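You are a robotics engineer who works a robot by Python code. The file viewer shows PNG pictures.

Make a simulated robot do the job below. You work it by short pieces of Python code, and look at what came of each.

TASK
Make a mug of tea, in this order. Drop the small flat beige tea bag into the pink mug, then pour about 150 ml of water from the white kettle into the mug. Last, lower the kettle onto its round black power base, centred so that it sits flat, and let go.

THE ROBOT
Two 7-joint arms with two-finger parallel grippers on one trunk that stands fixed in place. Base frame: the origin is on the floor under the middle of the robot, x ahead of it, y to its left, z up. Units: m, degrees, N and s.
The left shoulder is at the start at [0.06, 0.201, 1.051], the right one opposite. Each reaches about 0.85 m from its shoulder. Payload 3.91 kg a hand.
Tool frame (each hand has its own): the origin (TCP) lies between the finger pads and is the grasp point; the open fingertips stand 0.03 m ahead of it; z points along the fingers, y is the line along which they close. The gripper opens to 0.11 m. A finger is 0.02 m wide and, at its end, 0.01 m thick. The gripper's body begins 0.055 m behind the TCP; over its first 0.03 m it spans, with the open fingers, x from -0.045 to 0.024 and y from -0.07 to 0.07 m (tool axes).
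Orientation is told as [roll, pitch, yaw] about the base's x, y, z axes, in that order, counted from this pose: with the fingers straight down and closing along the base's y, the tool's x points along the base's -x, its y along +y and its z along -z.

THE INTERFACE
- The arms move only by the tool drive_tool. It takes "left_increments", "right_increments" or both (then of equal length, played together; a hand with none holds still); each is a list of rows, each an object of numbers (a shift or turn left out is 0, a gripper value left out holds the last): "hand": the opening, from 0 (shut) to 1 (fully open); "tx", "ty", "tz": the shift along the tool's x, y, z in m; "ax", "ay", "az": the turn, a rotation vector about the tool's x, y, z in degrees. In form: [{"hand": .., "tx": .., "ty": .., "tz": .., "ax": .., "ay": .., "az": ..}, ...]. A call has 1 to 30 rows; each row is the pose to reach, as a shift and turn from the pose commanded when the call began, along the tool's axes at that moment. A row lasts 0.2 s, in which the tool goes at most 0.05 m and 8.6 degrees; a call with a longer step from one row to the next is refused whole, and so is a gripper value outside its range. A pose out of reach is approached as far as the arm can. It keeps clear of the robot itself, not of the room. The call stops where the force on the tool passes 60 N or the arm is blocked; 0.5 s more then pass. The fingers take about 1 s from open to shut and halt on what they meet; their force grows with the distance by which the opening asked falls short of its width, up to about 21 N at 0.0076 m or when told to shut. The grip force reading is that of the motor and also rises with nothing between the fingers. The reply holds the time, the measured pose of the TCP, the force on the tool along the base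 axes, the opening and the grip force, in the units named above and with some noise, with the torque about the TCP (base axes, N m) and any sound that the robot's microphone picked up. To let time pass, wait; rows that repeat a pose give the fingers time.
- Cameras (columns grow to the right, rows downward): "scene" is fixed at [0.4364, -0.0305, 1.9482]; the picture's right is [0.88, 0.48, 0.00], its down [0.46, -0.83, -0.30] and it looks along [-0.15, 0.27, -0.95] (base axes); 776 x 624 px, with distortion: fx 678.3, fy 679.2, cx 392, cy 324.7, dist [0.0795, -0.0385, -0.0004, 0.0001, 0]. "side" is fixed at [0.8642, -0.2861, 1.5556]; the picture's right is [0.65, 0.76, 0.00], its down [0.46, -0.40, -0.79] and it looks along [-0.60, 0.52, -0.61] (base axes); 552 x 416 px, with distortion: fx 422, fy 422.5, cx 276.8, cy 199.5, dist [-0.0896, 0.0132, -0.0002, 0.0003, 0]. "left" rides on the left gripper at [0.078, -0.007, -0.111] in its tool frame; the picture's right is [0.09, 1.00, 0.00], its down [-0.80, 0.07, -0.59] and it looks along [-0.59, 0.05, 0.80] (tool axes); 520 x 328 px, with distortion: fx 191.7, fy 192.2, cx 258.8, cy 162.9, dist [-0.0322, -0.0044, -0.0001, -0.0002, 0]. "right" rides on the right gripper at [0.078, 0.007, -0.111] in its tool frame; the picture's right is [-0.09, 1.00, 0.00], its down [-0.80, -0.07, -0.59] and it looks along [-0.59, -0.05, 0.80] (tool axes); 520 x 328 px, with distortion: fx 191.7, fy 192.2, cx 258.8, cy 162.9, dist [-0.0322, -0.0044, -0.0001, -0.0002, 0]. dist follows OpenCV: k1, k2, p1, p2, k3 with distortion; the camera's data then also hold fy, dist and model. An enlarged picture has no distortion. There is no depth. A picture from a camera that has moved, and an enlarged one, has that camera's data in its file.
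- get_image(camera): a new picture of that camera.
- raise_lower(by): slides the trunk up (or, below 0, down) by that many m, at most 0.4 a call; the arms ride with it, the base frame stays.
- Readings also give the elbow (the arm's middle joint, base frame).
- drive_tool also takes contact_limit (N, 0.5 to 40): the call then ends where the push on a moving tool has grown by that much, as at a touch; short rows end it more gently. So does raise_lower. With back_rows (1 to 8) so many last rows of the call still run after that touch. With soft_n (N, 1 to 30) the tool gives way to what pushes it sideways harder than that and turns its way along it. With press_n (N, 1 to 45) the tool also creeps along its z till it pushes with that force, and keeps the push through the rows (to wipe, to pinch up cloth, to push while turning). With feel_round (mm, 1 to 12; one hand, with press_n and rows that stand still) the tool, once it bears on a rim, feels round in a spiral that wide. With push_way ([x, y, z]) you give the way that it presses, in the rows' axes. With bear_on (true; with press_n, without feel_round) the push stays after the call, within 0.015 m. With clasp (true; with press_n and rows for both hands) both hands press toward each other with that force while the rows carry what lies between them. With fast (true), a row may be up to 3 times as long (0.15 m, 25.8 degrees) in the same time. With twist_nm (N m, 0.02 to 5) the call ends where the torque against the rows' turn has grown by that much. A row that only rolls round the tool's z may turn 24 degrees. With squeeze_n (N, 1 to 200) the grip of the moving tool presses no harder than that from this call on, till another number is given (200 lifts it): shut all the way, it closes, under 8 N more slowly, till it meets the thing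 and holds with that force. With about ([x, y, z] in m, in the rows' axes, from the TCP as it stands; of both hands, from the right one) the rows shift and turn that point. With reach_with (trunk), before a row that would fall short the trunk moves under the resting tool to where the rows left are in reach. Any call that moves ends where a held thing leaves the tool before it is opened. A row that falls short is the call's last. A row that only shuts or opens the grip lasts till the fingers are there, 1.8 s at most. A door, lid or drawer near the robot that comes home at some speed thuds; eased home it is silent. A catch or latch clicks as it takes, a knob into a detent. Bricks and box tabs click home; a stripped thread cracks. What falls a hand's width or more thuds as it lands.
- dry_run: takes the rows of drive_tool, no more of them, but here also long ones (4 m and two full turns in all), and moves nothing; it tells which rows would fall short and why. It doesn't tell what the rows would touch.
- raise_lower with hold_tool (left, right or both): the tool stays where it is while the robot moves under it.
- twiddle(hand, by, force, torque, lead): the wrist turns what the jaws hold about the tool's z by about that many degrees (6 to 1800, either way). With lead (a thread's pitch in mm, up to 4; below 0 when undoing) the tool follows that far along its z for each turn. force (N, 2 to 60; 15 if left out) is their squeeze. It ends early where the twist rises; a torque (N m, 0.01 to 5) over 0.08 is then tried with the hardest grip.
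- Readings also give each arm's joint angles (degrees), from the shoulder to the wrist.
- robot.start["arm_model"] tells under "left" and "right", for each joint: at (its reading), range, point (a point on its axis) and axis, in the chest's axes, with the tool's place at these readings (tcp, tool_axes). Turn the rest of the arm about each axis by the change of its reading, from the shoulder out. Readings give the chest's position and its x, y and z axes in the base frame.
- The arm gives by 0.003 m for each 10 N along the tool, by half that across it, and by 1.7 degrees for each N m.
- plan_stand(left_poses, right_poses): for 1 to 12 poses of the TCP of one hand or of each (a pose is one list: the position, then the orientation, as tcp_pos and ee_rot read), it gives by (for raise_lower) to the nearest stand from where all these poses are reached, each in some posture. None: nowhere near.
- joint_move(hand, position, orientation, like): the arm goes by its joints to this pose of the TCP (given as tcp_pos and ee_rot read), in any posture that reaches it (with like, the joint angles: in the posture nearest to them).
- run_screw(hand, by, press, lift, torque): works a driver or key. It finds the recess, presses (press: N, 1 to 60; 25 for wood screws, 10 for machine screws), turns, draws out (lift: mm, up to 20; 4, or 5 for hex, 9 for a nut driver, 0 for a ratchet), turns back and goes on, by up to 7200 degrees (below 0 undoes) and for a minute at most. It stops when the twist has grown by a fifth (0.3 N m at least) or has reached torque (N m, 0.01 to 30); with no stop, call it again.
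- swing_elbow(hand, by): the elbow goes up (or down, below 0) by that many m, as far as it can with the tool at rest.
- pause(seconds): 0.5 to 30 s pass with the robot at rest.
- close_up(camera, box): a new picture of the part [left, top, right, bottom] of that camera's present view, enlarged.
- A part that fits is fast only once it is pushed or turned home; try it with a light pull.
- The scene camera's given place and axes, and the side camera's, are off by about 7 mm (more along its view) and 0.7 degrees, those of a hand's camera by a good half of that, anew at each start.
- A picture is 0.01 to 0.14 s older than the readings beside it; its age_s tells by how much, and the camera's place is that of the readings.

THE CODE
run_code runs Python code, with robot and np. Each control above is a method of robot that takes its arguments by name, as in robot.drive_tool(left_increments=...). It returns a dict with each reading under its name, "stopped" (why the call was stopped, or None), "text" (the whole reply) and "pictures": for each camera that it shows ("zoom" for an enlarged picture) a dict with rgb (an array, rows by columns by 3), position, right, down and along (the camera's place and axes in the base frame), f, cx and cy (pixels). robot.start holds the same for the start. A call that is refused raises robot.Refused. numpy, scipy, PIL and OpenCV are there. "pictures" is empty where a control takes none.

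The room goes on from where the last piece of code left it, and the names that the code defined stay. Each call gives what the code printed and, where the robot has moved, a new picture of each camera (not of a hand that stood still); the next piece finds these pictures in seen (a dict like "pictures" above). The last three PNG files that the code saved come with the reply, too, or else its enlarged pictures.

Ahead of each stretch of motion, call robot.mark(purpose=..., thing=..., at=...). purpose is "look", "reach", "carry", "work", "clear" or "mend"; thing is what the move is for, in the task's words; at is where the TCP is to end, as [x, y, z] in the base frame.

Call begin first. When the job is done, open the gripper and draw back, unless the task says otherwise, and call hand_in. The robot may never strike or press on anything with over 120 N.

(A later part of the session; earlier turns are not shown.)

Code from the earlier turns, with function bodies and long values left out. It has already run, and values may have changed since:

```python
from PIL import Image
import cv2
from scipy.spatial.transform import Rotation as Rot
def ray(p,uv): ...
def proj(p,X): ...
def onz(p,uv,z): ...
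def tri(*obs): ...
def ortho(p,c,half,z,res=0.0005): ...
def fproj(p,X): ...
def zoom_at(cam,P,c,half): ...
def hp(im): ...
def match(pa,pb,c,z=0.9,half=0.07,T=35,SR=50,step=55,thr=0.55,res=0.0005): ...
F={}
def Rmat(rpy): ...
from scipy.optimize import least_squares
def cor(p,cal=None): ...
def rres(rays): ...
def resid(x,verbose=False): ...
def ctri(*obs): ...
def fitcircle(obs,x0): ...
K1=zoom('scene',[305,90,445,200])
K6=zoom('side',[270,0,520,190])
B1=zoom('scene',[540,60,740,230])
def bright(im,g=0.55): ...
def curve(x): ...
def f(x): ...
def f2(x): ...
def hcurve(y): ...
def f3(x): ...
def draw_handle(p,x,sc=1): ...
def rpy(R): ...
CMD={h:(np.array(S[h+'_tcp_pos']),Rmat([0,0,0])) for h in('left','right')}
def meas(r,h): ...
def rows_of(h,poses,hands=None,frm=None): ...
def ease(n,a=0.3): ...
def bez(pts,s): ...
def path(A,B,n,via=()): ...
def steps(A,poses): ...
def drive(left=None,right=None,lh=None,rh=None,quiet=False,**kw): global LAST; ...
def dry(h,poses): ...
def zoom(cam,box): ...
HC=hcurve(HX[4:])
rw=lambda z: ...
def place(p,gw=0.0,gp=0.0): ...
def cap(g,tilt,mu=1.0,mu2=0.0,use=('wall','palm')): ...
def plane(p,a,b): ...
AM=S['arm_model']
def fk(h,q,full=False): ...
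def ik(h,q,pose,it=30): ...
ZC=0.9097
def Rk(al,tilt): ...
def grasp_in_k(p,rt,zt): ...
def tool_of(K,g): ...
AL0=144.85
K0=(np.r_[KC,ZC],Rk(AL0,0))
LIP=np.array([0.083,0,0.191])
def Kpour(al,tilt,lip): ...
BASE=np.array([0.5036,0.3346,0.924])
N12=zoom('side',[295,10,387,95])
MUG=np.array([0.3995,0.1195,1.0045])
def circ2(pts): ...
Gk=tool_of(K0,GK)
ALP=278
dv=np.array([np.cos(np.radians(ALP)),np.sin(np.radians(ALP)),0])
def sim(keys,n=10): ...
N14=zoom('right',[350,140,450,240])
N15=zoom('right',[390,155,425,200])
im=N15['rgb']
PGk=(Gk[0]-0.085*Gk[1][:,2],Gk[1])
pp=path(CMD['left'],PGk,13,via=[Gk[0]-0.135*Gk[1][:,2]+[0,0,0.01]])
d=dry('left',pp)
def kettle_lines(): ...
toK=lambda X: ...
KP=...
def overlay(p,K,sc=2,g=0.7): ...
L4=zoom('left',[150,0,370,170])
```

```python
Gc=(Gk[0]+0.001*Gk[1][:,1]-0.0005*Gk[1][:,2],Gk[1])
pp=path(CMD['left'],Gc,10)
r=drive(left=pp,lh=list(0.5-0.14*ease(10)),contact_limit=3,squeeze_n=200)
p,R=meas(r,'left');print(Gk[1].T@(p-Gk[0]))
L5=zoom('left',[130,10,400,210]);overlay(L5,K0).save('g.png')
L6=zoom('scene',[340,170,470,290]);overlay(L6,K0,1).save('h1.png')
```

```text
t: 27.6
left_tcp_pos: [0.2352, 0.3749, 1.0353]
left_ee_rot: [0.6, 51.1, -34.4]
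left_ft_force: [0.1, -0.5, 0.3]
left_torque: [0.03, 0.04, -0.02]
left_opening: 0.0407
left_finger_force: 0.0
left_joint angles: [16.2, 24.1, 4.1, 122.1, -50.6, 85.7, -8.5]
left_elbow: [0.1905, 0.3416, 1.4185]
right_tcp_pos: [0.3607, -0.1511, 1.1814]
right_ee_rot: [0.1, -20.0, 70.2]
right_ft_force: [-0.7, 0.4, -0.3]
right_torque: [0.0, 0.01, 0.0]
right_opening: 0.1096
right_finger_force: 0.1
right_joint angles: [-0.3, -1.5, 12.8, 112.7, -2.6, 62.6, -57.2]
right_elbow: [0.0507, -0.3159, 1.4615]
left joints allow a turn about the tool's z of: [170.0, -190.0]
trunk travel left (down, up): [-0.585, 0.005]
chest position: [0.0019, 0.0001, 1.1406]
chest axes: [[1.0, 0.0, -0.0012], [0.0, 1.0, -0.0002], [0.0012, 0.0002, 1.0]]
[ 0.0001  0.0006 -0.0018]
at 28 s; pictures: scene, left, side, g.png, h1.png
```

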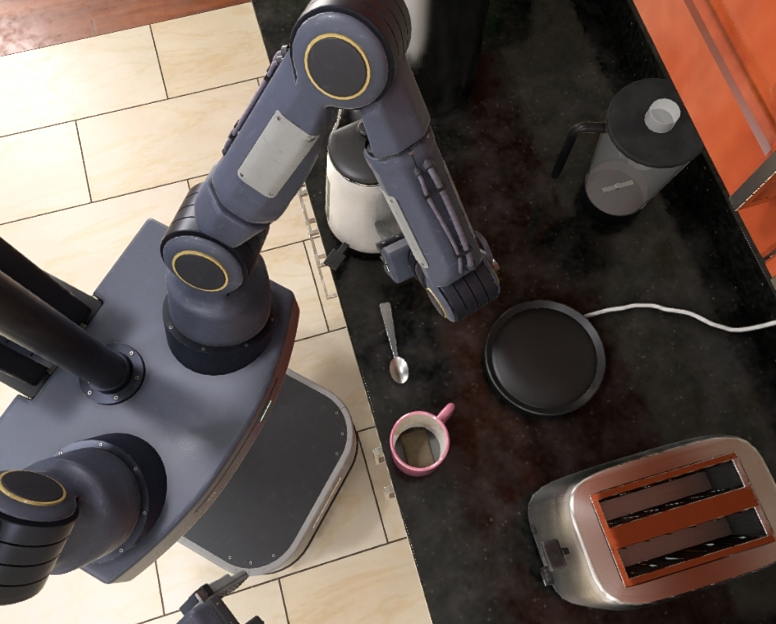

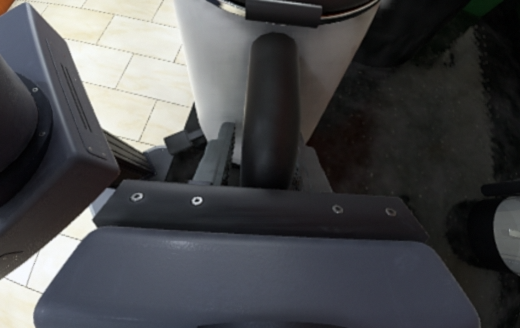

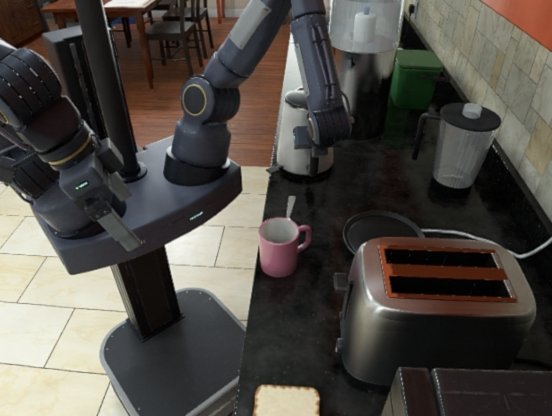

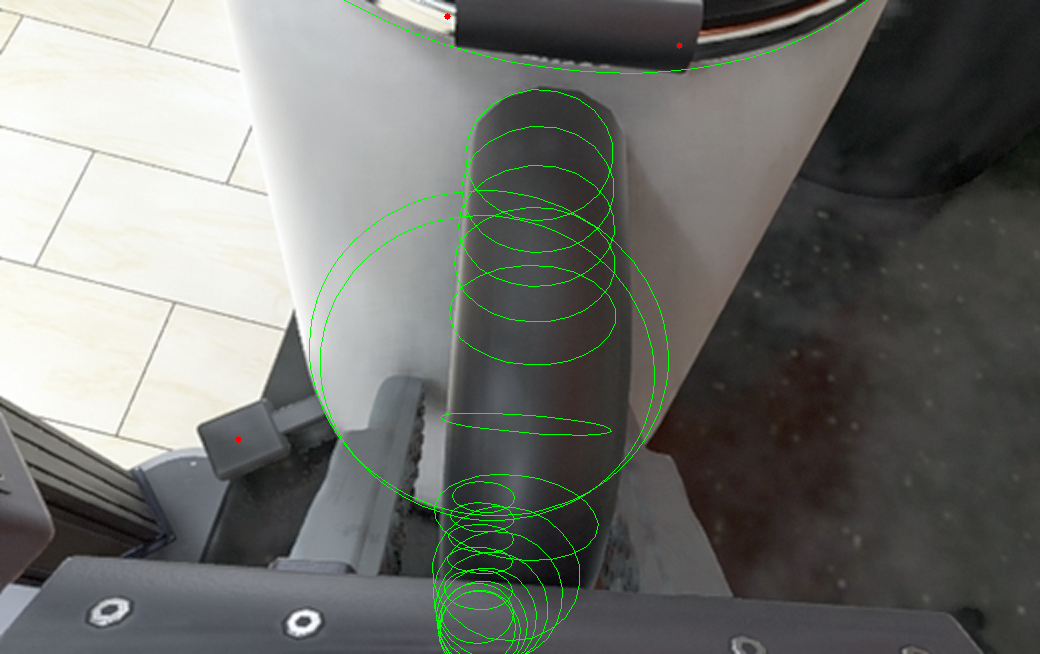

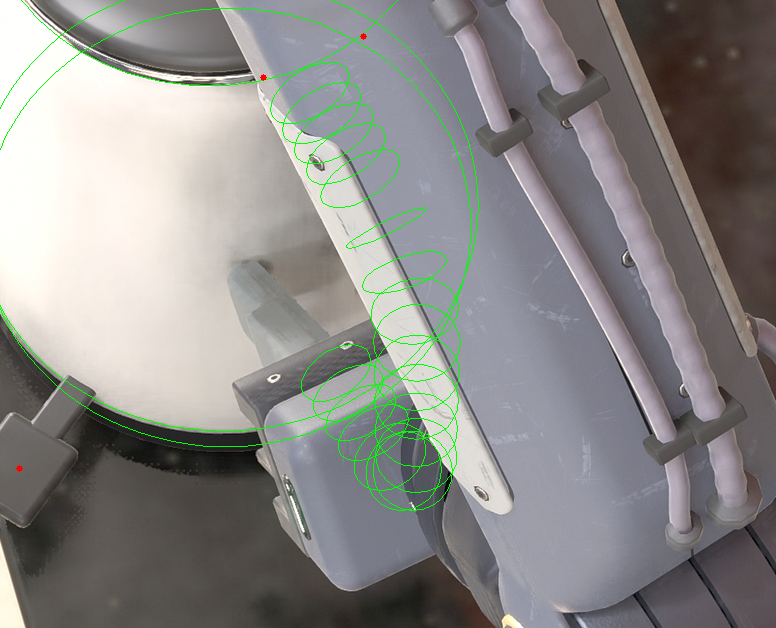

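```python
def brief(r,h='left'):
    print('t',r['t'],'stop',r['stopped'],'pos',r[h+'_tcp_pos'],'rot',r[h+'_ee_rot'],'F',r[h+'_ft_force'],'mean',r.get(h+'_mean force'),'T',r[h+'_torque'],'open',r[h+'_opening'],r[h+'_finger_force'],'q',r[h+'_joint angles'],[l for l in r['text'].split('\n') if 'sound' in l.lower() or 'hear' in l.lower()])
Gd=(Gc[0]+0.003*Gk[1][:,2]+0.0005*Gk[1][:,1],Gk[1])
r=drive(left=path(Gc,Gd,3),lh=[0.33,0.31,0.29],contact_limit=2.5,quiet=True);brief(r)
p,R=meas(r,'left');print(Gk[1].T@(p-Gk[0]))
r=drive(left=[CMD['left']]*3,lh=[0,0,0],quiet=True);brief(r)
GRM=meas(r,'left')
L7=zoom('left',[130,0,400,200]);overlay(L7,K0).save('g.png')
L8=zoom('scene',[310,170,440,290]);overlay(L8,K0,1).save('h1.png')
```

```text
t 29.2 stop stopped in row 3 (left hand): the force on the tool changed by as much as was asked; the commanded pose now lies on the row's line, as far along as the tool got pos [0.2326, 0.3771, 1.0342] rot [0.2, 51.0, -34.7] F [0.8, 0.4, 1.2] mean None T [0.0, 0.02, 0.03] open 0.0324 0.1 q [16.4, 24.1, 4.0, 122.1, -50.8, 85.5, -8.9] []
[0.0014 0.0009 0.0016]
t 30.4 stop None pos [0.2327, 0.3768, 1.0346] rot [0.3, 51.1, -34.7] F [0.1, -1.9, 1.5] mean [0.45, -1.04, 1.09] T [-0.02, 0.01, 0.01] open 0.0233 21.2 q [16.4, 24.1, 4.0, 122.1, -50.7, 85.6, -9.0] []
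at 30 s; pictures: scene, left, side, g.png, h1.png
```

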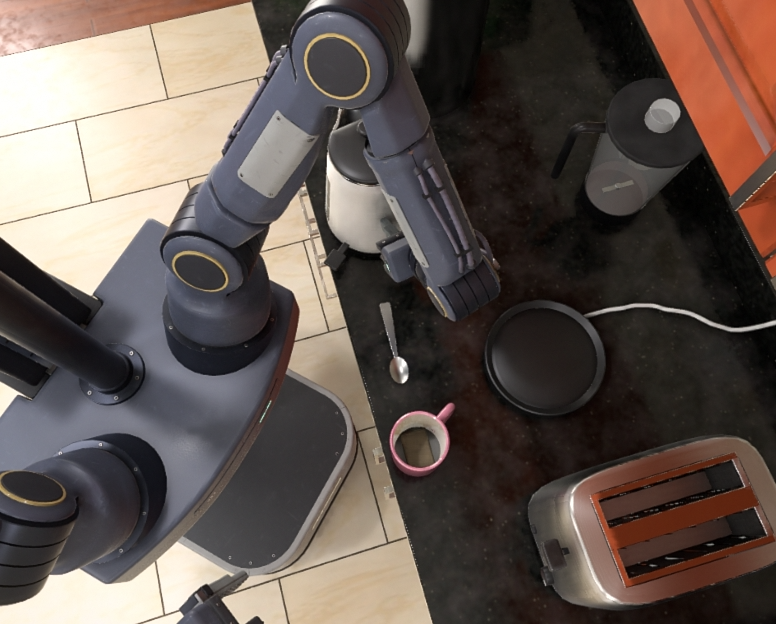

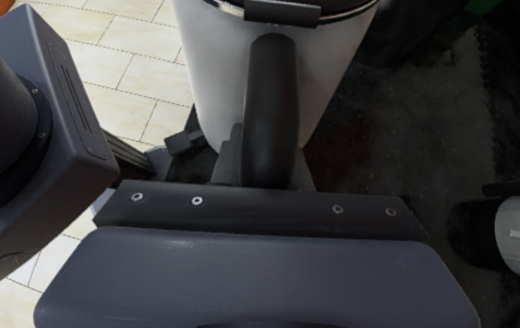

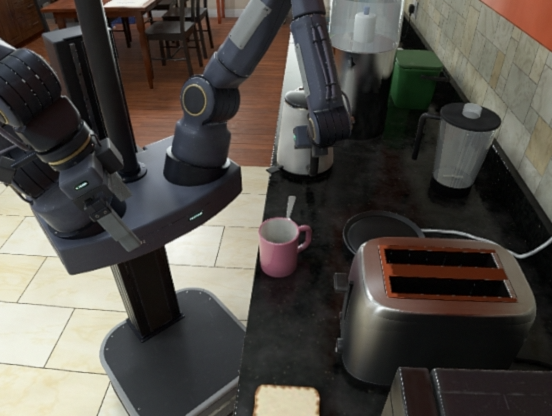

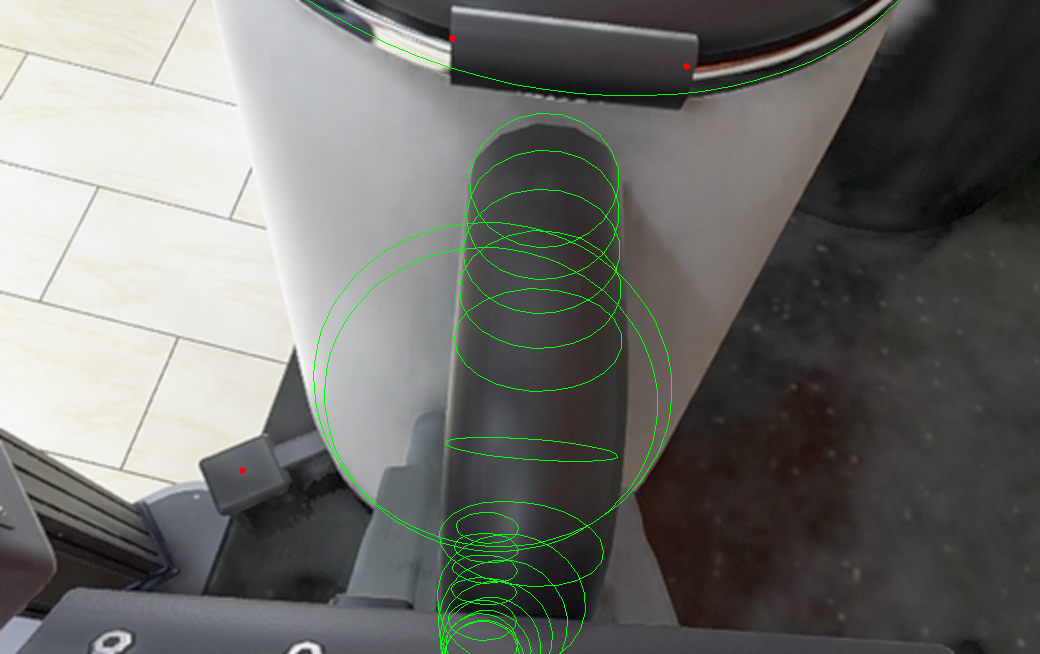

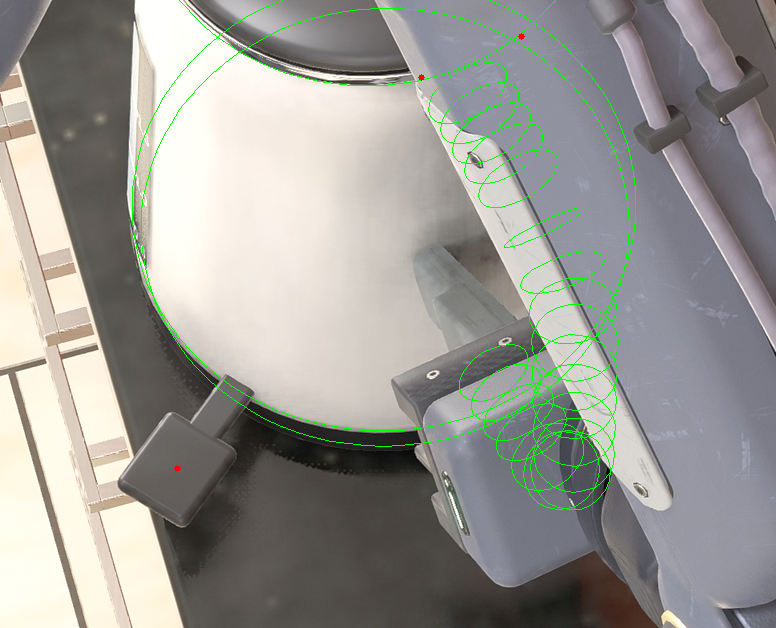

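```python
GK=(K0[1].T@(GRM[0]-K0[0]),K0[1].T@GRM[1])
Kpre=Kpour(ALP,0,MUG-0.085*dv+[0,0,.137])
robot.mark(purpose='carry',thing='white kettle',at=tool_of(Kpre,GK)[0].tolist())
Lf=tool_of((K0[0]+[0,0,0.032],Rk(AL0,-1.5)),GK)
r=drive(left=path(CMD['left'],Lf,8)+[Lf]*3,quiet=True);brief(r);print(Lf[0],rpy(Lf[1]))
def K_of(T,g=None):
    g=g or GK;R=T[1]@g[1].T;return (T[0]-R@g[0],R)
Kn=K_of(meas(r,'left'))
L9=zoom('left',[130,0,400,200]);overlay(L9,Kn).save('g.png')
L10=zoom('scene',[305,150,435,280]);overlay(L10,Kn,1).save('h1.png')
L11=zoom('side',[255,70,375,190]);overlay(L11,Kn,2).save('h2.png')
```

```text
t 32.7 stop None pos [0.2367, 0.3738, 1.0619] rot [0.3, 51.4, -34.5] F [-0.5, 0.2, -9.1] mean [-0.19, -0.1, -10.88] T [-0.32, -0.46, 0.03] open 0.023 20.7 q [14.8, 20.2, 4.8, 121.2, -48.9, 90.1, -11.5] []
[0.2353 0.3749 1.0641] [  0.3194  52.6    -34.6847]
at 33 s; pictures: scene, left, side, g.png, h1.png, h2.png
```

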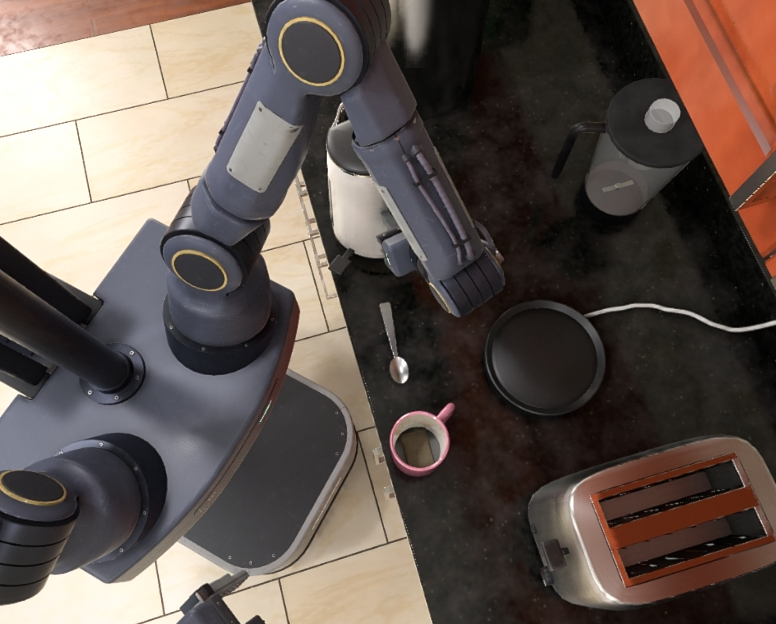

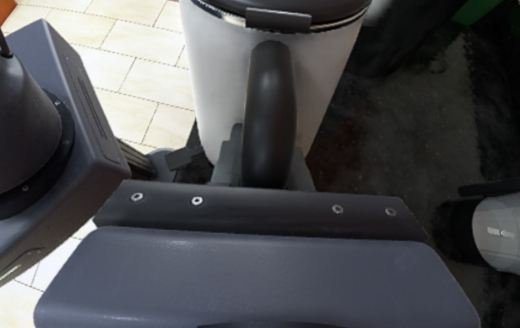

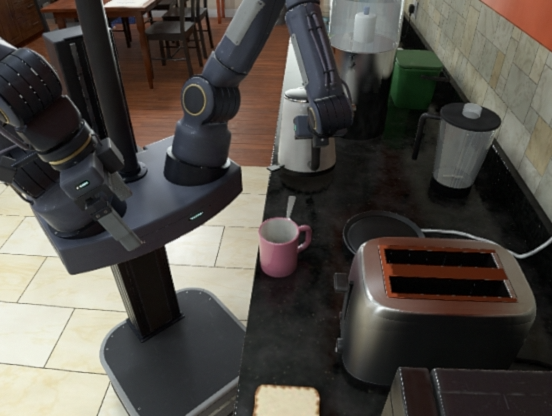

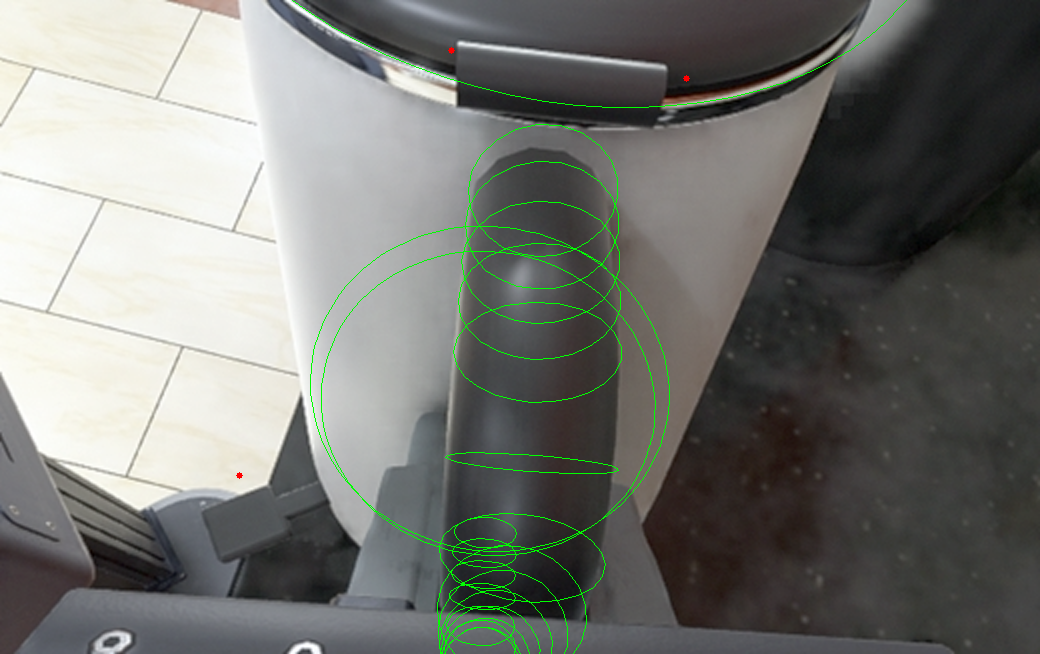

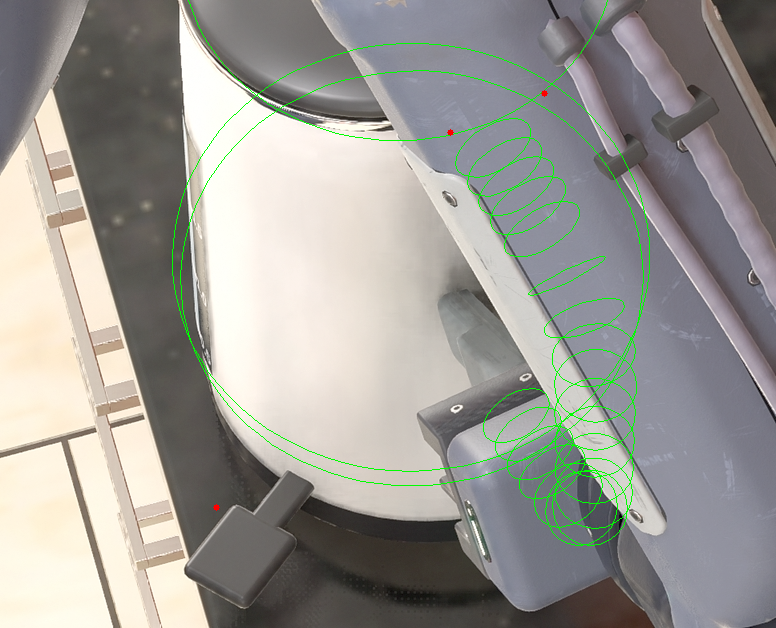

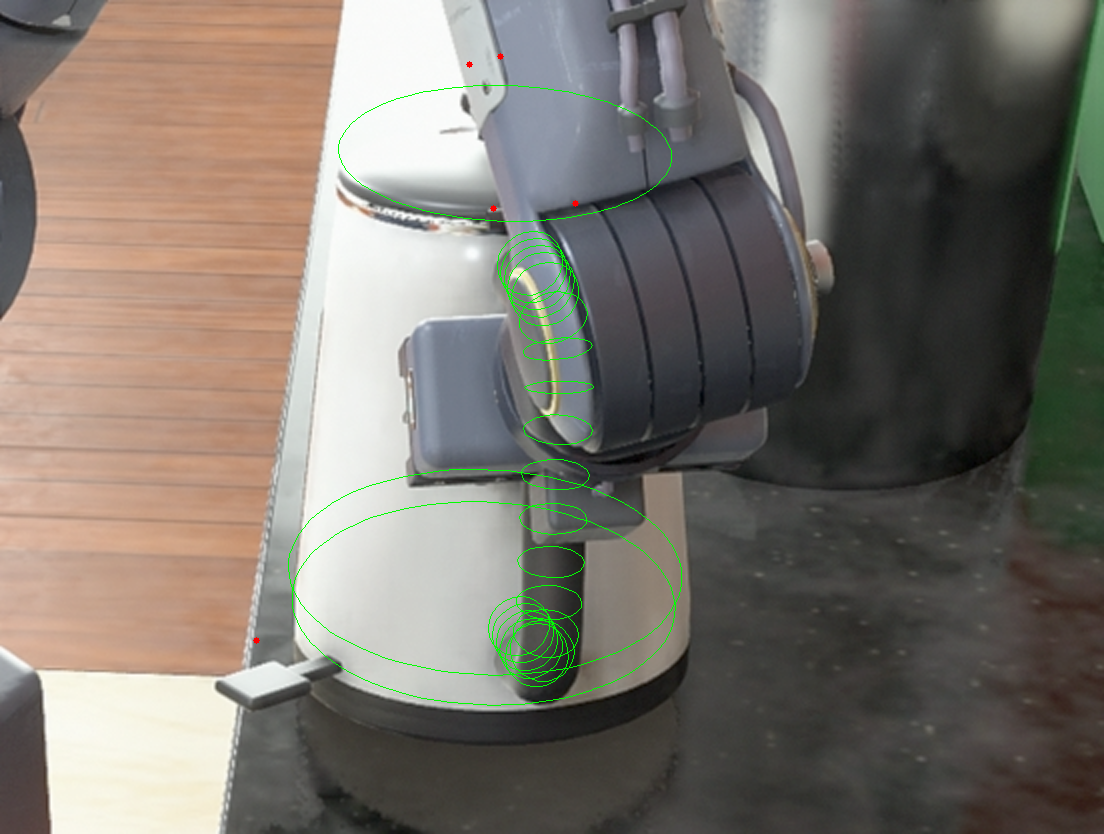

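```python
CIRC={'rim':(0.0602,1.1013-ZC),'wb':(0.0785,0.9257-ZC),'bb':(0.077,0.911-ZC)}
def fitK(Ki,pts=(),circs=(),sils=(),prior=(0.02,0.2)):
    P=[(ray(cor(p),uv),KP[k]) for p,k,uv in pts];C=[(ray(cor(p),uv),CIRC[k]) for p,k,uvs in circs for uv in uvs];SL=[ray(cor(p),uv) for p,uvs in sils for uv in uvs]
    ph=np.linspace(0,2*np.pi,3000);piv=np.array([-0.123,0,0.145])
    def mk(x):
        R=Ki[1]@Rot.from_rotvec(x[3:]).as_matrix();return (Ki[0]+Ki[1]@(piv+x[:3])-R@piv,R)
    def f(x):
        t,R=mk(x);r=[]
        for (o,d),X in P: r+=list(np.cross(t+R@X-o,d))
        for (o,d),(rad,z) in C:
            o2=R.T@(o-t);d2=R.T@d;X=o2+d2*(z-o2[2])/d2[2];n=np.r_[X[:2]/np.linalg.norm(X[:2]),0]
            r.append((np.linalg.norm(X[:2])-rad)*abs(d2[2])/np.hypot(d2[2],d2@n))
        for o,d in SL:
            o2=R.T@(o-t);d2=R.T@d;s=np.linspace(0,1.3,2600)[:,None];X=o2+s*d2
            r.append((np.hypot(X[:,0],X[:,1])-(0.0785-(X[:,2]-0.016)*0.104)).min())
        return np.r_[np.array(r)/0.0005,x[:3]/prior[0],x[3:]/prior[1]]
    s=least_squares(f,np.zeros(6),x_scale=[.01]*3+[.1]*3)
    print('pinch shift',s.x[:3],'rot',np.degrees(s.x[3:]),'res',np.round(s.fun[:-6].std(),2));return mk(s.x)
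def show(K):
    print('K pos',K[0],'yaw,tilt,roll',Rot.from_matrix(K[1]).as_euler('ZYX',degrees=True),'front edge z',(K[0]+K[1]@[0.077,0,0])[2],'lip',K[0]+K[1]@LIP)
Kf=fitK(Kn,[(L9,'hL',(457/2,73/2)),(L9,'hR',(665/2,95/2)),(L9,'sw',(245/2,523/2)),(L10,'sw',(240,556)),(L11,'sw',(263/2,682/2))],
 [(L10,'wb',[(420,521),(350,512),(240,446)]),(L10,'rim',[(375,132),(300,120)]),(L11,'wb',[(250,355),(320,346),(190,348)]),(L11,'bb',[(250,372)]),(L9,'rim',[(320,64),(200,48),(400,43)])])
show(Kf)
T=meas(r,'left');gt=(Kf[1].T@(T[0]-Kf[0]),Kf[1].T@T[1]);c=gt[0]+gt[1]@[0.01,0.012,0.03];print('tip corner',c,np.hypot(c[0],c[1]),rw(c[2]+ZC)+0.001)
c=GK[0]+GK[1]@[0.01,0.012,0.03];print('tip corner at grasp',c,np.hypot(c[0],c[1]),rw(c[2]+ZC)+0.001)
M1=zoom('left',[195,100,282,175]);M2=zoom('right',[350,140,450,240])
```

```text
pinch shift [ 0.0033 -0.0011 -0.001 ] rot [0.0441 8.6771 0.0838] res 1.42
K pos [0.1746 0.4174 0.9195] yaw,tilt,roll [145.1381   8.3771   0.0528] front edge z 0.9083269242801427 lip [0.0845 0.4804 1.0964]
tip corner [-0.0649 -0.0116  0.1234] 0.06588069478911548 0.06733329493907533
tip corner at grasp [-0.0655 -0.0126  0.1139] 0.06667862841358516 0.0683201415947188
at 33 s; pictures: 126_zoom.png, 127_zoom.png
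```

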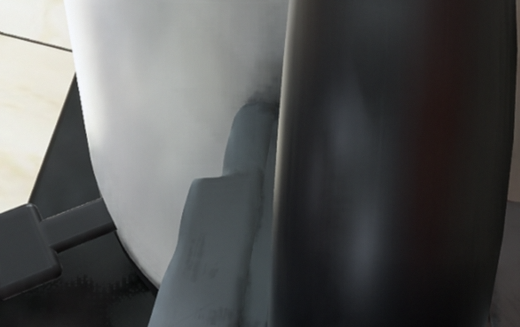

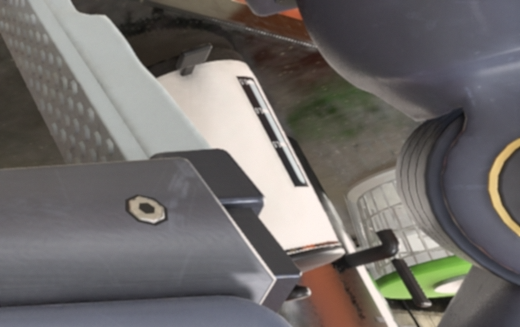

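```python
r=robot.pause(seconds=0.5);print(r['text'])
r=robot.pause(seconds=0.5);brief(r)
L12=zoom('left',[130,0,400,200]);overlay(L12,Kf).save('g.png')
```

```text
t: 33.2
left_tcp_pos: [0.2367, 0.3738, 1.062]
left_ee_rot: [0.4, 51.5, -34.6]
left_ft_force: [0.4, -0.5, -10.4]
left_mean force: [0.21, 0.25, -10.18]
left_torque: [-0.27, -0.37, -0.02]
left_opening: 0.023
left_finger_force: 21.0
left_joint angles: [14.7, 20.3, 4.8, 121.2, -48.9, 90.2, -11.4]
left_elbow: [0.176, 0.3384, 1.4286]
right_tcp_pos: [0.3601, -0.1517, 1.1817]
right_ee_rot: [0.1, -20.0, 70.2]
right_ft_force: [-0.4, 0.1, -0.5]
right_mean force: [-0.03, -0.11, 0.08]
right_torque: [0.0, 0.04, -0.01]
right_opening: 0.1096
right_finger_force: 0.1
right_joint angles: [-0.3, -1.5, 12.8, 112.7, -2.6, 62.6, -57.2]
right_elbow: [0.0507, -0.3159, 1.4615]
trunk travel left (down, up): [-0.586, 0.004]
chest position: [0.0014, 0.0005, 1.1424]
chest axes: [[1.0, 0.0, -0.0014], [0.0, 1.0, -0.0007], [0.0014, 0.0007, 1.0]]
t 33.7 stop None pos [0.2367, 0.3738, 1.062] rot [0.4, 51.7, -34.7] F [0.1, 0.0, -9.5] mean [-0.02, -0.43, -9.59] T [-0.25, -0.37, 0.0] open 0.023 20.9 q [14.7, 20.4, 4.7, 121.2, -48.9, 90.2, -11.4] []
at 34 s; pictures: scene, side, g.png
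```

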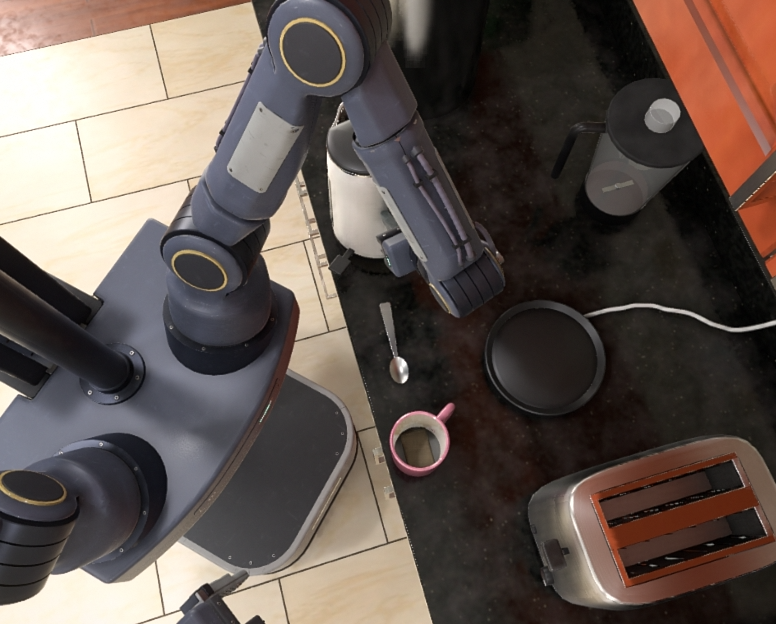

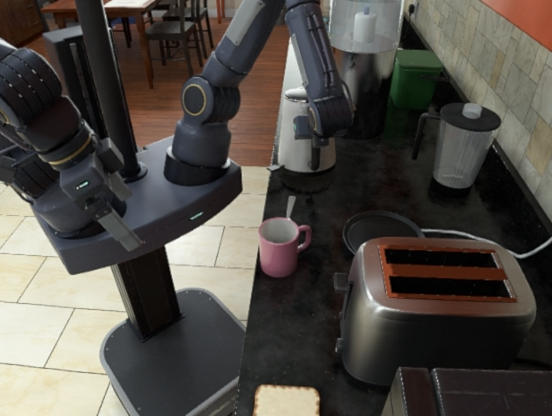

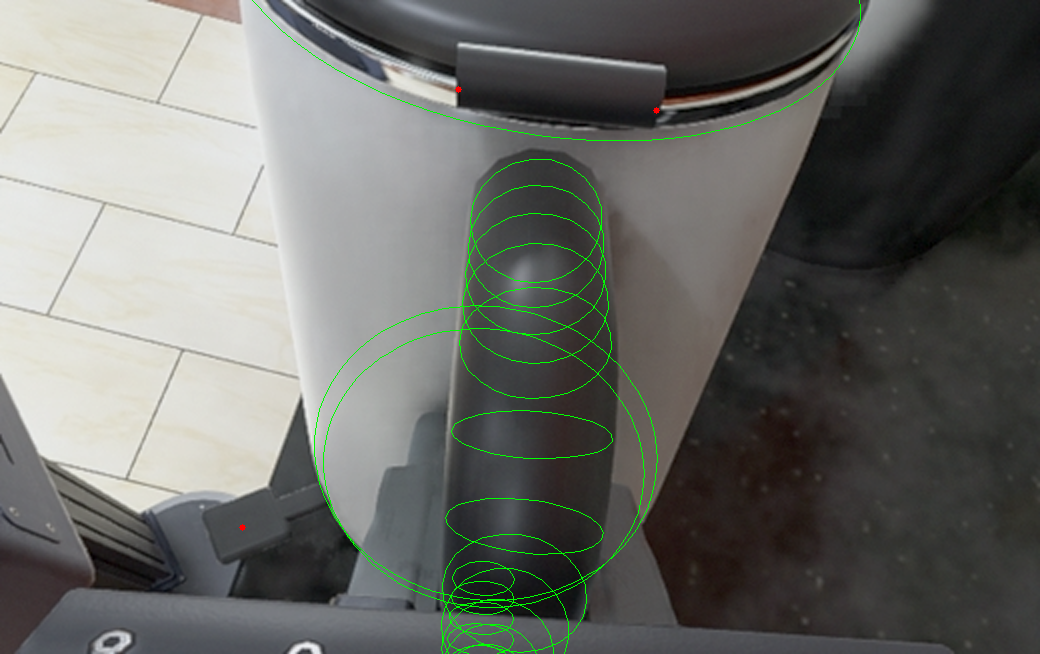

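```python
print('tap end',ctri((N12,(132,352)),(N14,(385,232))),'tap root',ctri((N12,(212,322)),(N14,(340,264))),'lever top',ctri((N12,(143,230)),(N14,(424,305))))
print('blender handle corner',ctri((B1,(152,252)),(K6,(326,262))),'root',ctri((B1,(266,248)),(K6,(364,262))))
print('blender lid',fitcircle([(B1,[(265,232),(430,70),(480,399),(330,342)]),(K6,[(362,253),(498,272),(430,293),(400,232)])],[.486,.644,1.11,.07]))
print('handle end',ctri((B1,(80,430)),(K6,(307,351)),(F['L+'],(470,250))))
print('bin',[onz(cor(K6),uv,0.909) for uv in[(258,225),(275,246),(337,246)]])
U1=zoom('left',[330,0,520,240])
print('urn',fitcircle([(K1,[(348,10),(432,119),(540,163),(640,174),(745,157)]),(K6,[(135,300),(185,311),(235,300)]),(L4,[(385,93),(420,112),(465,118),(515,88)])],[.15,.65,.91,.1]))
Image.fromarray(bright(U1['rgb'])).resize((1040,654)).save('g.png')
print(HC[330::15])
```

```text
tap end (array([-0.0115,  0.6113,  1.0551]), [0.0007, 0.0007]) tap root (array([0.0326, 0.6388, 1.0786]), [0.0016, 0.0016]) lever top (array([-0.01  ,  0.6146,  1.1331]), [0.0005, 0.0005])
blender handle corner (array([0.3897, 0.5999, 1.0903]), [0.0001, 0.0001]) root (array([0.4273, 0.6154, 1.0993]), [0.0001, 0.0001])
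blender lid (array([0.4861, 0.6468, 1.1117, 0.0727]), np.float64(0.0029262858337024728))
handle end (array([0.4159, 0.5773, 1.0404]), [0.0322, 0.0467, 0.072])
bin [array([0.0444, 0.9809, 0.909 ]), array([0.1147, 0.9335, 0.909 ]), array([0.1828, 1.0118, 0.909 ])]
urn (array([0.0923, 0.7122, 0.9148, 0.1019]), np.float64(0.0011316401802214545))
[[0.1265 1.007 ]
 [0.127  0.9986]
 [0.1274 0.9907]
 [0.1274 0.9831]
 [0.1265 0.9764]
 [0.1247 0.9704]
 [0.1221 0.9652]
 [0.1185 0.9608]
 [0.114  0.9572]
 [0.1087 0.9544]
 [0.1029 0.9525]
 [0.0988 0.9515]
 [0.0946 0.9505]
 [0.0905 0.9494]
 [0.0863 0.9484]
 [0.0822 0.9474]
 [0.078  0.9463]
 [0.0739 0.9453]]
at 34 s; pictures: g.png
```

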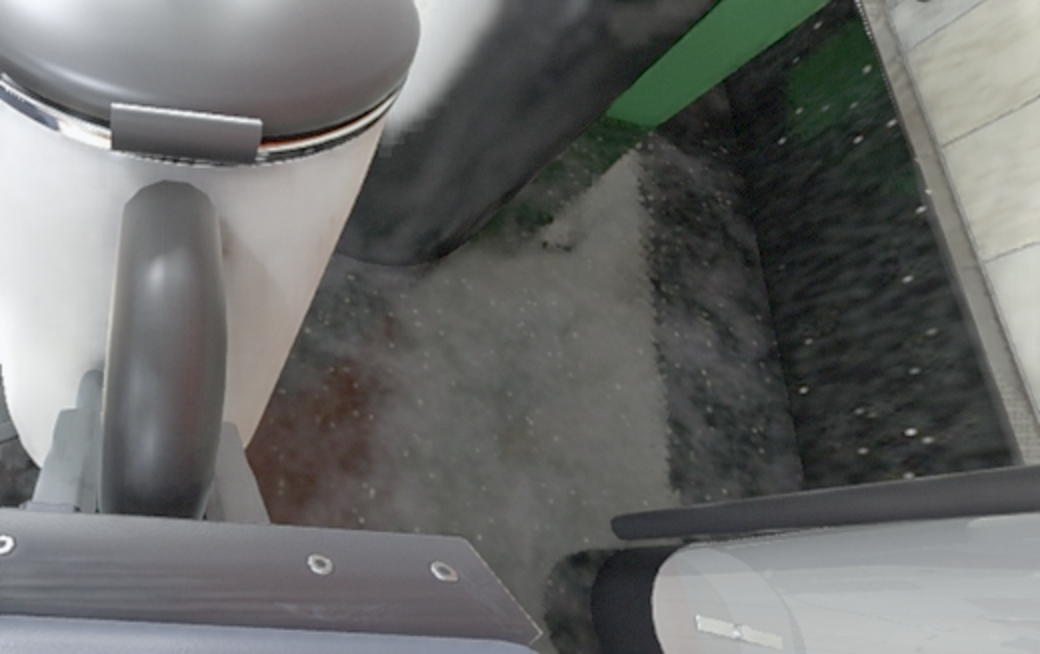

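```python
def seg(X,a,b):
    a=np.array(a);b=np.array(b);t=np.clip((X-a)@(b-a)/((b-a)@(b-a)),0,1);return np.linalg.norm(X-a-t[:,None]*(b-a),axis=1)
def cyl(X,c,r,z1):
    dr=np.hypot(X[:,0]-c[0],X[:,1]-c[1])-r;dz=X[:,2]-z1
    return np.where((dr<0)&(dz<0),np.maximum(dr,dz),np.hypot(np.maximum(dr,0),np.maximum(dz,0)))
def box_uv(X,u0,u1,v0,v1,z0,z1):
    u=(X[:,0]-X[:,1])*.7071;v=(X[:,0]+X[:,1])*.7071
    d=np.stack([np.maximum(u0-u,u-u1),np.maximum(v0-v,v-v1),np.maximum(z0-X[:,2],X[:,2]-z1)],1)
    return np.linalg.norm(np.maximum(d,0),axis=1)+np.minimum(d.max(1),0)
OB={'urn':lambda X:cyl(X,(0.092,0.712),0.104,1.55),'tap':lambda X:np.minimum(seg(X,(-.011,.612,1.05),(-.01,.614,1.135)),seg(X,(-.011,.612,1.075),(.033,.64,1.078)))-0.008,
'blh':lambda X:np.minimum(seg(X,(.393,.594,.974),(.39,.6,1.093)),seg(X,(.39,.6,1.093),(.427,.615,1.1)))-0.008,'bl':lambda X:np.minimum(cyl(X,(.486,.646),.074,1.118),cyl(X,(.486,.646),.022,1.14)),
'cab':lambda X:box_uv(X,-2,2,0.6145,2,1.447,3),'toast':lambda X:np.minimum(box_uv(X,.28,.478,.485,.8,0,1.102),box_uv(X,.36,.40,.462,.5,1.05,1.075)),
'mug':lambda X:np.minimum(cyl(X,MUG,.04,1.005),seg(X,(.408,.16,.99),(.413,.183,.985))-0.007),'base':lambda X:cyl(X,BASE,.0905,.931),'ctr':lambda X:box_uv(X,-2,2,.317,2,0,.91)}
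def armspheres(h,q):
    T,R,P,A=fk(h,q,True);X=[];r=[]
    for a,b,rad in[(P[1],P[3],.055),(P[3],P[5],.048),(P[5],T-0.12*R[:,2],.043)]:
        for s in np.linspace(0,1,9): X.append(a+s*(b-a));r.append(rad)
    X+=[P[3],P[5],T+R@[.082,0,-.118],T+R@[-.032,0,-.078]];r+=[.07,.058,.03,.022]
    for y in(-.045,0,.045):
        for z in(-.07,-.095): X.append(T+R@[0,y,z]);r.append(.028)
    return np.array(X),np.array(r)
def clr(X,r,lim=0.06,skip=()):
    d={k:round(float((f_(X)-r).min()),3) for k,f_ in OB.items() if k not in skip};return {k:v for k,v in d.items() if v<lim}
def Hgrasp(side,cam=1,beta=5,rr=0.089,zz=1.018,depth=0.008):
    z=np.array([0,side,0.]);x=cam*np.array([np.cos(np.radians(beta)),0,np.sin(np.radians(beta))])
    return np.array([-rr,side*depth,zz-ZC]),np.stack([x,np.cross(z,x),z],1)
rng=np.random.default_rng(0)
def allik(h,pose,n=40):
    lim=np.array(AM[h]['range']);out=[]
    for _ in range(n):
        q,e=ik(h,rng.uniform(lim[:,0],lim[:,1])*0.8,pose,60)
        if e<2e-3: out.append(q)
    return out
for kc,al in[((.165,.42),165),((.19,.41),175),((.23,.41),185)]:
    K=(np.r_[kc,ZC],Rk(al,0));T=tool_of(K,Hgrasp(1));print('---',kc,al)
    for back in(0,0.055):
        L=[q for q in allik('left',(T[0]-back*T[1][:,2],T[1])) if fk('left',q,True)[2][3][2]>1.1]
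        L.sort(key=lambda q:fk('left',q,True)[2][3][2])
        for q in L[::max(1,len(L)//4)]: print(back,np.round(q),np.round(fk('left',q,True)[2][3],2),clr(*armspheres('left',q)))
```

```text
--- (0.165, 0.42) 165
0 [ 92.  61.  55.  87.  -3. 112. -32.] [0.05 0.53 1.19] {'urn': 0.008, 'tap': 0.037, 'blh': 0.024, 'ctr': 0.035}
0 [ -95.  -54. -140.   87.    3.  112.  -43.] [0.09 0.52 1.23] {'urn': 0.013, 'blh': 0.024, 'ctr': 0.035}
--- (0.19, 0.41) 175
0 [ -82.  -71. -109.   85.   -6.  106.  -18.] [0.01 0.54 1.13] {'urn': 0.003, 'tap': 0.004, 'blh': 0.03, 'ctr': 0.035}
0 [ 95.  65.  61.  85.  -0. 106. -26.] [0.03 0.54 1.17] {'urn': 0.005, 'tap': 0.019, 'blh': 0.03, 'ctr': 0.035}
0 [ 94.  63.  59.  85.   1. 106. -28.] [0.04 0.54 1.18] {'urn': 0.006, 'tap': 0.025, 'blh': 0.03, 'ctr': 0.035}
0 [  77.   50.   26.   85. -164. -109.  130.] [0.12 0.51 1.26] {'urn': 0.027, 'blh': 0.03, 'ctr': 0.035}
0 [  77.   50.   26.   85. -164. -109.  130.] [0.12 0.51 1.26] {'urn': 0.027, 'blh': 0.03, 'ctr': 0.035}
0 [  60.   47.   -0.   85. -155. -114.  116.] [0.18 0.48 1.28] {'blh': 0.03, 'ctr': 0.035}
--- (0.23, 0.41) 185
0 [ 98.  76.  77.  81.  -7. 100. -12.] [0.01 0.53 1.11] {'urn': -0.001, 'tap': 0.005, 'blh': 0.026, 'bl': 0.055, 'ctr': 0.035}
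0 [ -94.  -56. -137.   81. -164. -102.  143.] [0.08 0.53 1.22] {'urn': 0.009, 'blh': 0.026, 'bl': 0.055, 'ctr': 0.035}
0 [ -96.  -55. -141.   81.   18.  103.  -39.] [0.09 0.53 1.23] {'urn': 0.012, 'blh': 0.026, 'bl': 0.055, 'ctr': 0.035}
0 [  55.   49.   -9.   81. -141. -115.  117.] [0.21 0.47 1.28] {'blh': 0.026, 'bl': 0.055, 'ctr': 0.035}
0.055 [ -89.  -66. -122.   68.    6.  110.  -25.] [0.05 0.54 1.16] {'urn': -0.017, 'tap': 0.025, 'blh': 0.038, 'bl': 0.059, 'ctr': 0.035}
0.055 [ -89.  -66. -122.   68.    6.  110.  -25.] [0.05 0.54 1.16] {'urn': -0.016, 'tap': 0.025, 'blh': 0.038, 'bl': 0.059, 'ctr': 0.035}
0.055 [ -96.  -59. -140.   68. -164. -112.  144.] [0.09 0.53 1.21] {'urn': -0.003, 'blh': 0.038, 'bl': 0.059, 'ctr': 0.035}
0.055 [  84.   59.   40.   68. -164. -112.  144.] [0.09 0.53 1.21] {'urn': -0.003, 'blh': 0.038, 'bl': 0.059, 'ctr': 0.035}
0.055 [  84.   59.   40.   68. -164. -112.  144.] [0.09 0.53 1.21] {'urn': -0.003, 'blh': 0.038, 'bl': 0.059, 'ctr': 0.035}
0.055 [ -97.  -58. -143.   68.   17.  113.  -37.] [0.09 0.53 1.21] {'urn': -0.0, 'blh': 0.038, 'bl': 0.059, 'ctr': 0.035}
at 34 s; pictures: none, as the robot has not moved
```

```python
def kspheres(K):
    X=[];r=[]
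    for z in(0.0,0.016,0.05,0.09,0.13,0.16,0.191):
        for a in np.arange(24)*np.pi/12:
            rad=0.078-max(0,z-0.016)*0.104;X.append([rad*np.cos(a),rad*np.sin(a),z]);r.append(0.001)
    for c in HC[::40]: X.append([-c[0],0,c[1]-ZC]);r.append(0.012)
    X+=[KP['sw'],KP['knob'],LIP,[0.072,0,0.172]];r+=[0.017,0.012,0.002,0.002]
    return K[0]+np.array(X)@K[1].T,np.array(r)
def simr(Ks,g,q=None,A=None,n=8,h='right',pre=()):
    q=LAST[h+'_joint angles'] if q is None else q;A=A or CMD[h];out=[]
    for B,K in [(b,None) for b in pre]+[(tool_of(K,g),K) for K in Ks]:
        for ps in path(A,B,n): q,e=ik(h,q,ps)
        P=fk(h,q,True)[2];print(np.round(q),round(e,3),'elb',np.round(P[3],2),'wr',np.round(P[5],2),clr(*armspheres(h,q)),clr(*kspheres(K),0.04) if K else '');A=B;out.append(B)
    return out
PIV=Kf[0]+Kf[1]@[0.077,0,0];PIV[2]=ZC;print(PIV)
AL1=178;K1n=(PIV-Rk(AL1,0)@[0.077,0,0],Rk(AL1,0));print(K1n[0])
ALP=122;dv=np.array([np.cos(np.radians(ALP)),np.sin(np.radians(ALP)),0])
for cam in(1,):
  for alb in (72,):
    GH=Hgrasp(-1,cam);T=tool_of(K1n,GH)
    Ks=[K1n,(K1n[0]+[0.02,-0.02,0.05],Rk(175,0)),(np.array([.31,.25,1.03]),Rk(155,0)),(np.array([.42,.08,1.035]),Rk(132,0)),Kpour(ALP,25,MUG-0.03*dv+[0,0,.18]),Kpour(ALP,45,MUG-0.02*dv+[0,0,.085]),Kpour(ALP,65,MUG-0.018*dv+[0,0,.03]),Kpour(ALP,95,MUG-0.015*dv+[0,0,.02]),Kpour(ALP,25,MUG-0.03*dv+[0,0,.18]),(np.array([.41,.13,1.04]),Rk(105,0)),(BASE+[-0.02,-0.04,.10],Rk(80,0)),(BASE+[0,0,.03],Rk(alb,0)),(BASE,Rk(alb,0))]
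    keys=simr(Ks,GH,pre=[(T[0]-0.07*T[1][:,2]+[0,0,.06],T[1]),(T[0]-0.06*T[1][:,2],T[1])]);dry('right',keys)
```

```text
[0.1121 0.4609 0.9097]
[0.189  0.4583 0.9097]
[ -9. 118.  81.  93.  11. -23. -32.] 0.003 elb [ 0.36 -0.1   1.01] wr [0.27 0.19 1.08] {'mug': 0.033} 
[ -9. 118.  71.  88. -18. -18.  -1.] 0.001 elb [ 0.35 -0.1   1.01] wr [0.27 0.2  1.02] {'mug': 0.016, 'ctr': 0.036} 
[-21. 118.  74.  74. -27. -15.  13.] 0.001 elb [ 0.34 -0.05  1.03] wr [0.27 0.26 1.02] {'mug': 0.01, 'ctr': 0.036} {'ctr': -0.001}
[-20. 107.  69.  81. -17. -21.  13.] 0.0 elb [ 0.36 -0.07  1.08] wr [0.28 0.23 1.07] {'mug': 0.036} {}
[  9.  83.  67. 117.  -3. -41.  12.] 0.0 elb [ 0.39 -0.27  1.16] wr [0.31 0.03 1.14] {} {}
[ 39.  71.  71. 128.  -3. -44.  13.] 0.0 elb [ 0.31 -0.43  1.18] wr [ 0.33 -0.12  1.14] {} {'mug': 0.029}
[ 46.  53.  71. 126.  -3. -41.   4.] 0.0 elb [ 0.25 -0.45  1.27] wr [ 0.35 -0.17  1.18] {} {}
[ 39.  52.  61. 129. -10. -48.  -8.] 0.0 elb [ 0.27 -0.43  1.28] wr [ 0.34 -0.15  1.15] {} {}
[ 28.  48.  54. 131.  -8. -56. -22.] 0.0 elb [ 0.28 -0.39  1.31] wr [ 0.32 -0.13  1.16] {} {'mug': 0.028}
[  4.  38.  48. 131.  12. -63. -48.] 0.0 elb [ 0.27 -0.31  1.39] wr [ 0.28 -0.05  1.2 ] {} {'mug': 0.018}
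[ 46.  53.  71. 126.  -3. -41.   5.] 0.0 elb [ 0.25 -0.45  1.27] wr [ 0.35 -0.17  1.18] {} {}
[  10.   77.   67.  132.    7. -102.   14.] 0.0 elb [ 0.38 -0.28  1.19] wr [ 0.24 -0.01  1.15] {} {}
[ -28.   90.   59.   82.   17. -115.   18.] 0.004 elb [ 0.36 -0.05  1.19] wr [0.27 0.24 1.13] {} {}
[ -38.  102.   55.   59.   18. -113.   22.] 0.0 elb [0.32 0.01 1.15] wr [0.29 0.31 1.06] {} {'base': 0.022}
[ -38.  105.   54.   57.   17. -113.   25.] 0.0 elb [0.32 0.02 1.13] wr [0.29 0.31 1.03] {'mug': 0.046, 'base': 0.03, 'ctr': 0.049} {'base': -0.008, 'ctr': 0.013}
right hand would fall short: row 1, 2, 3, 4, 5, 6, 7, 8, 9, 10, 11, 12, 13, 14, 15 (row 1: the arm would meet the other arm; short by 0.077 m and 15.0 degrees; the last pose is in reach with the trunk moved by -0.4 m; with reach_with the robot looks for a place from which the rows are in reach)
at 34 s; pictures: scene, side
```

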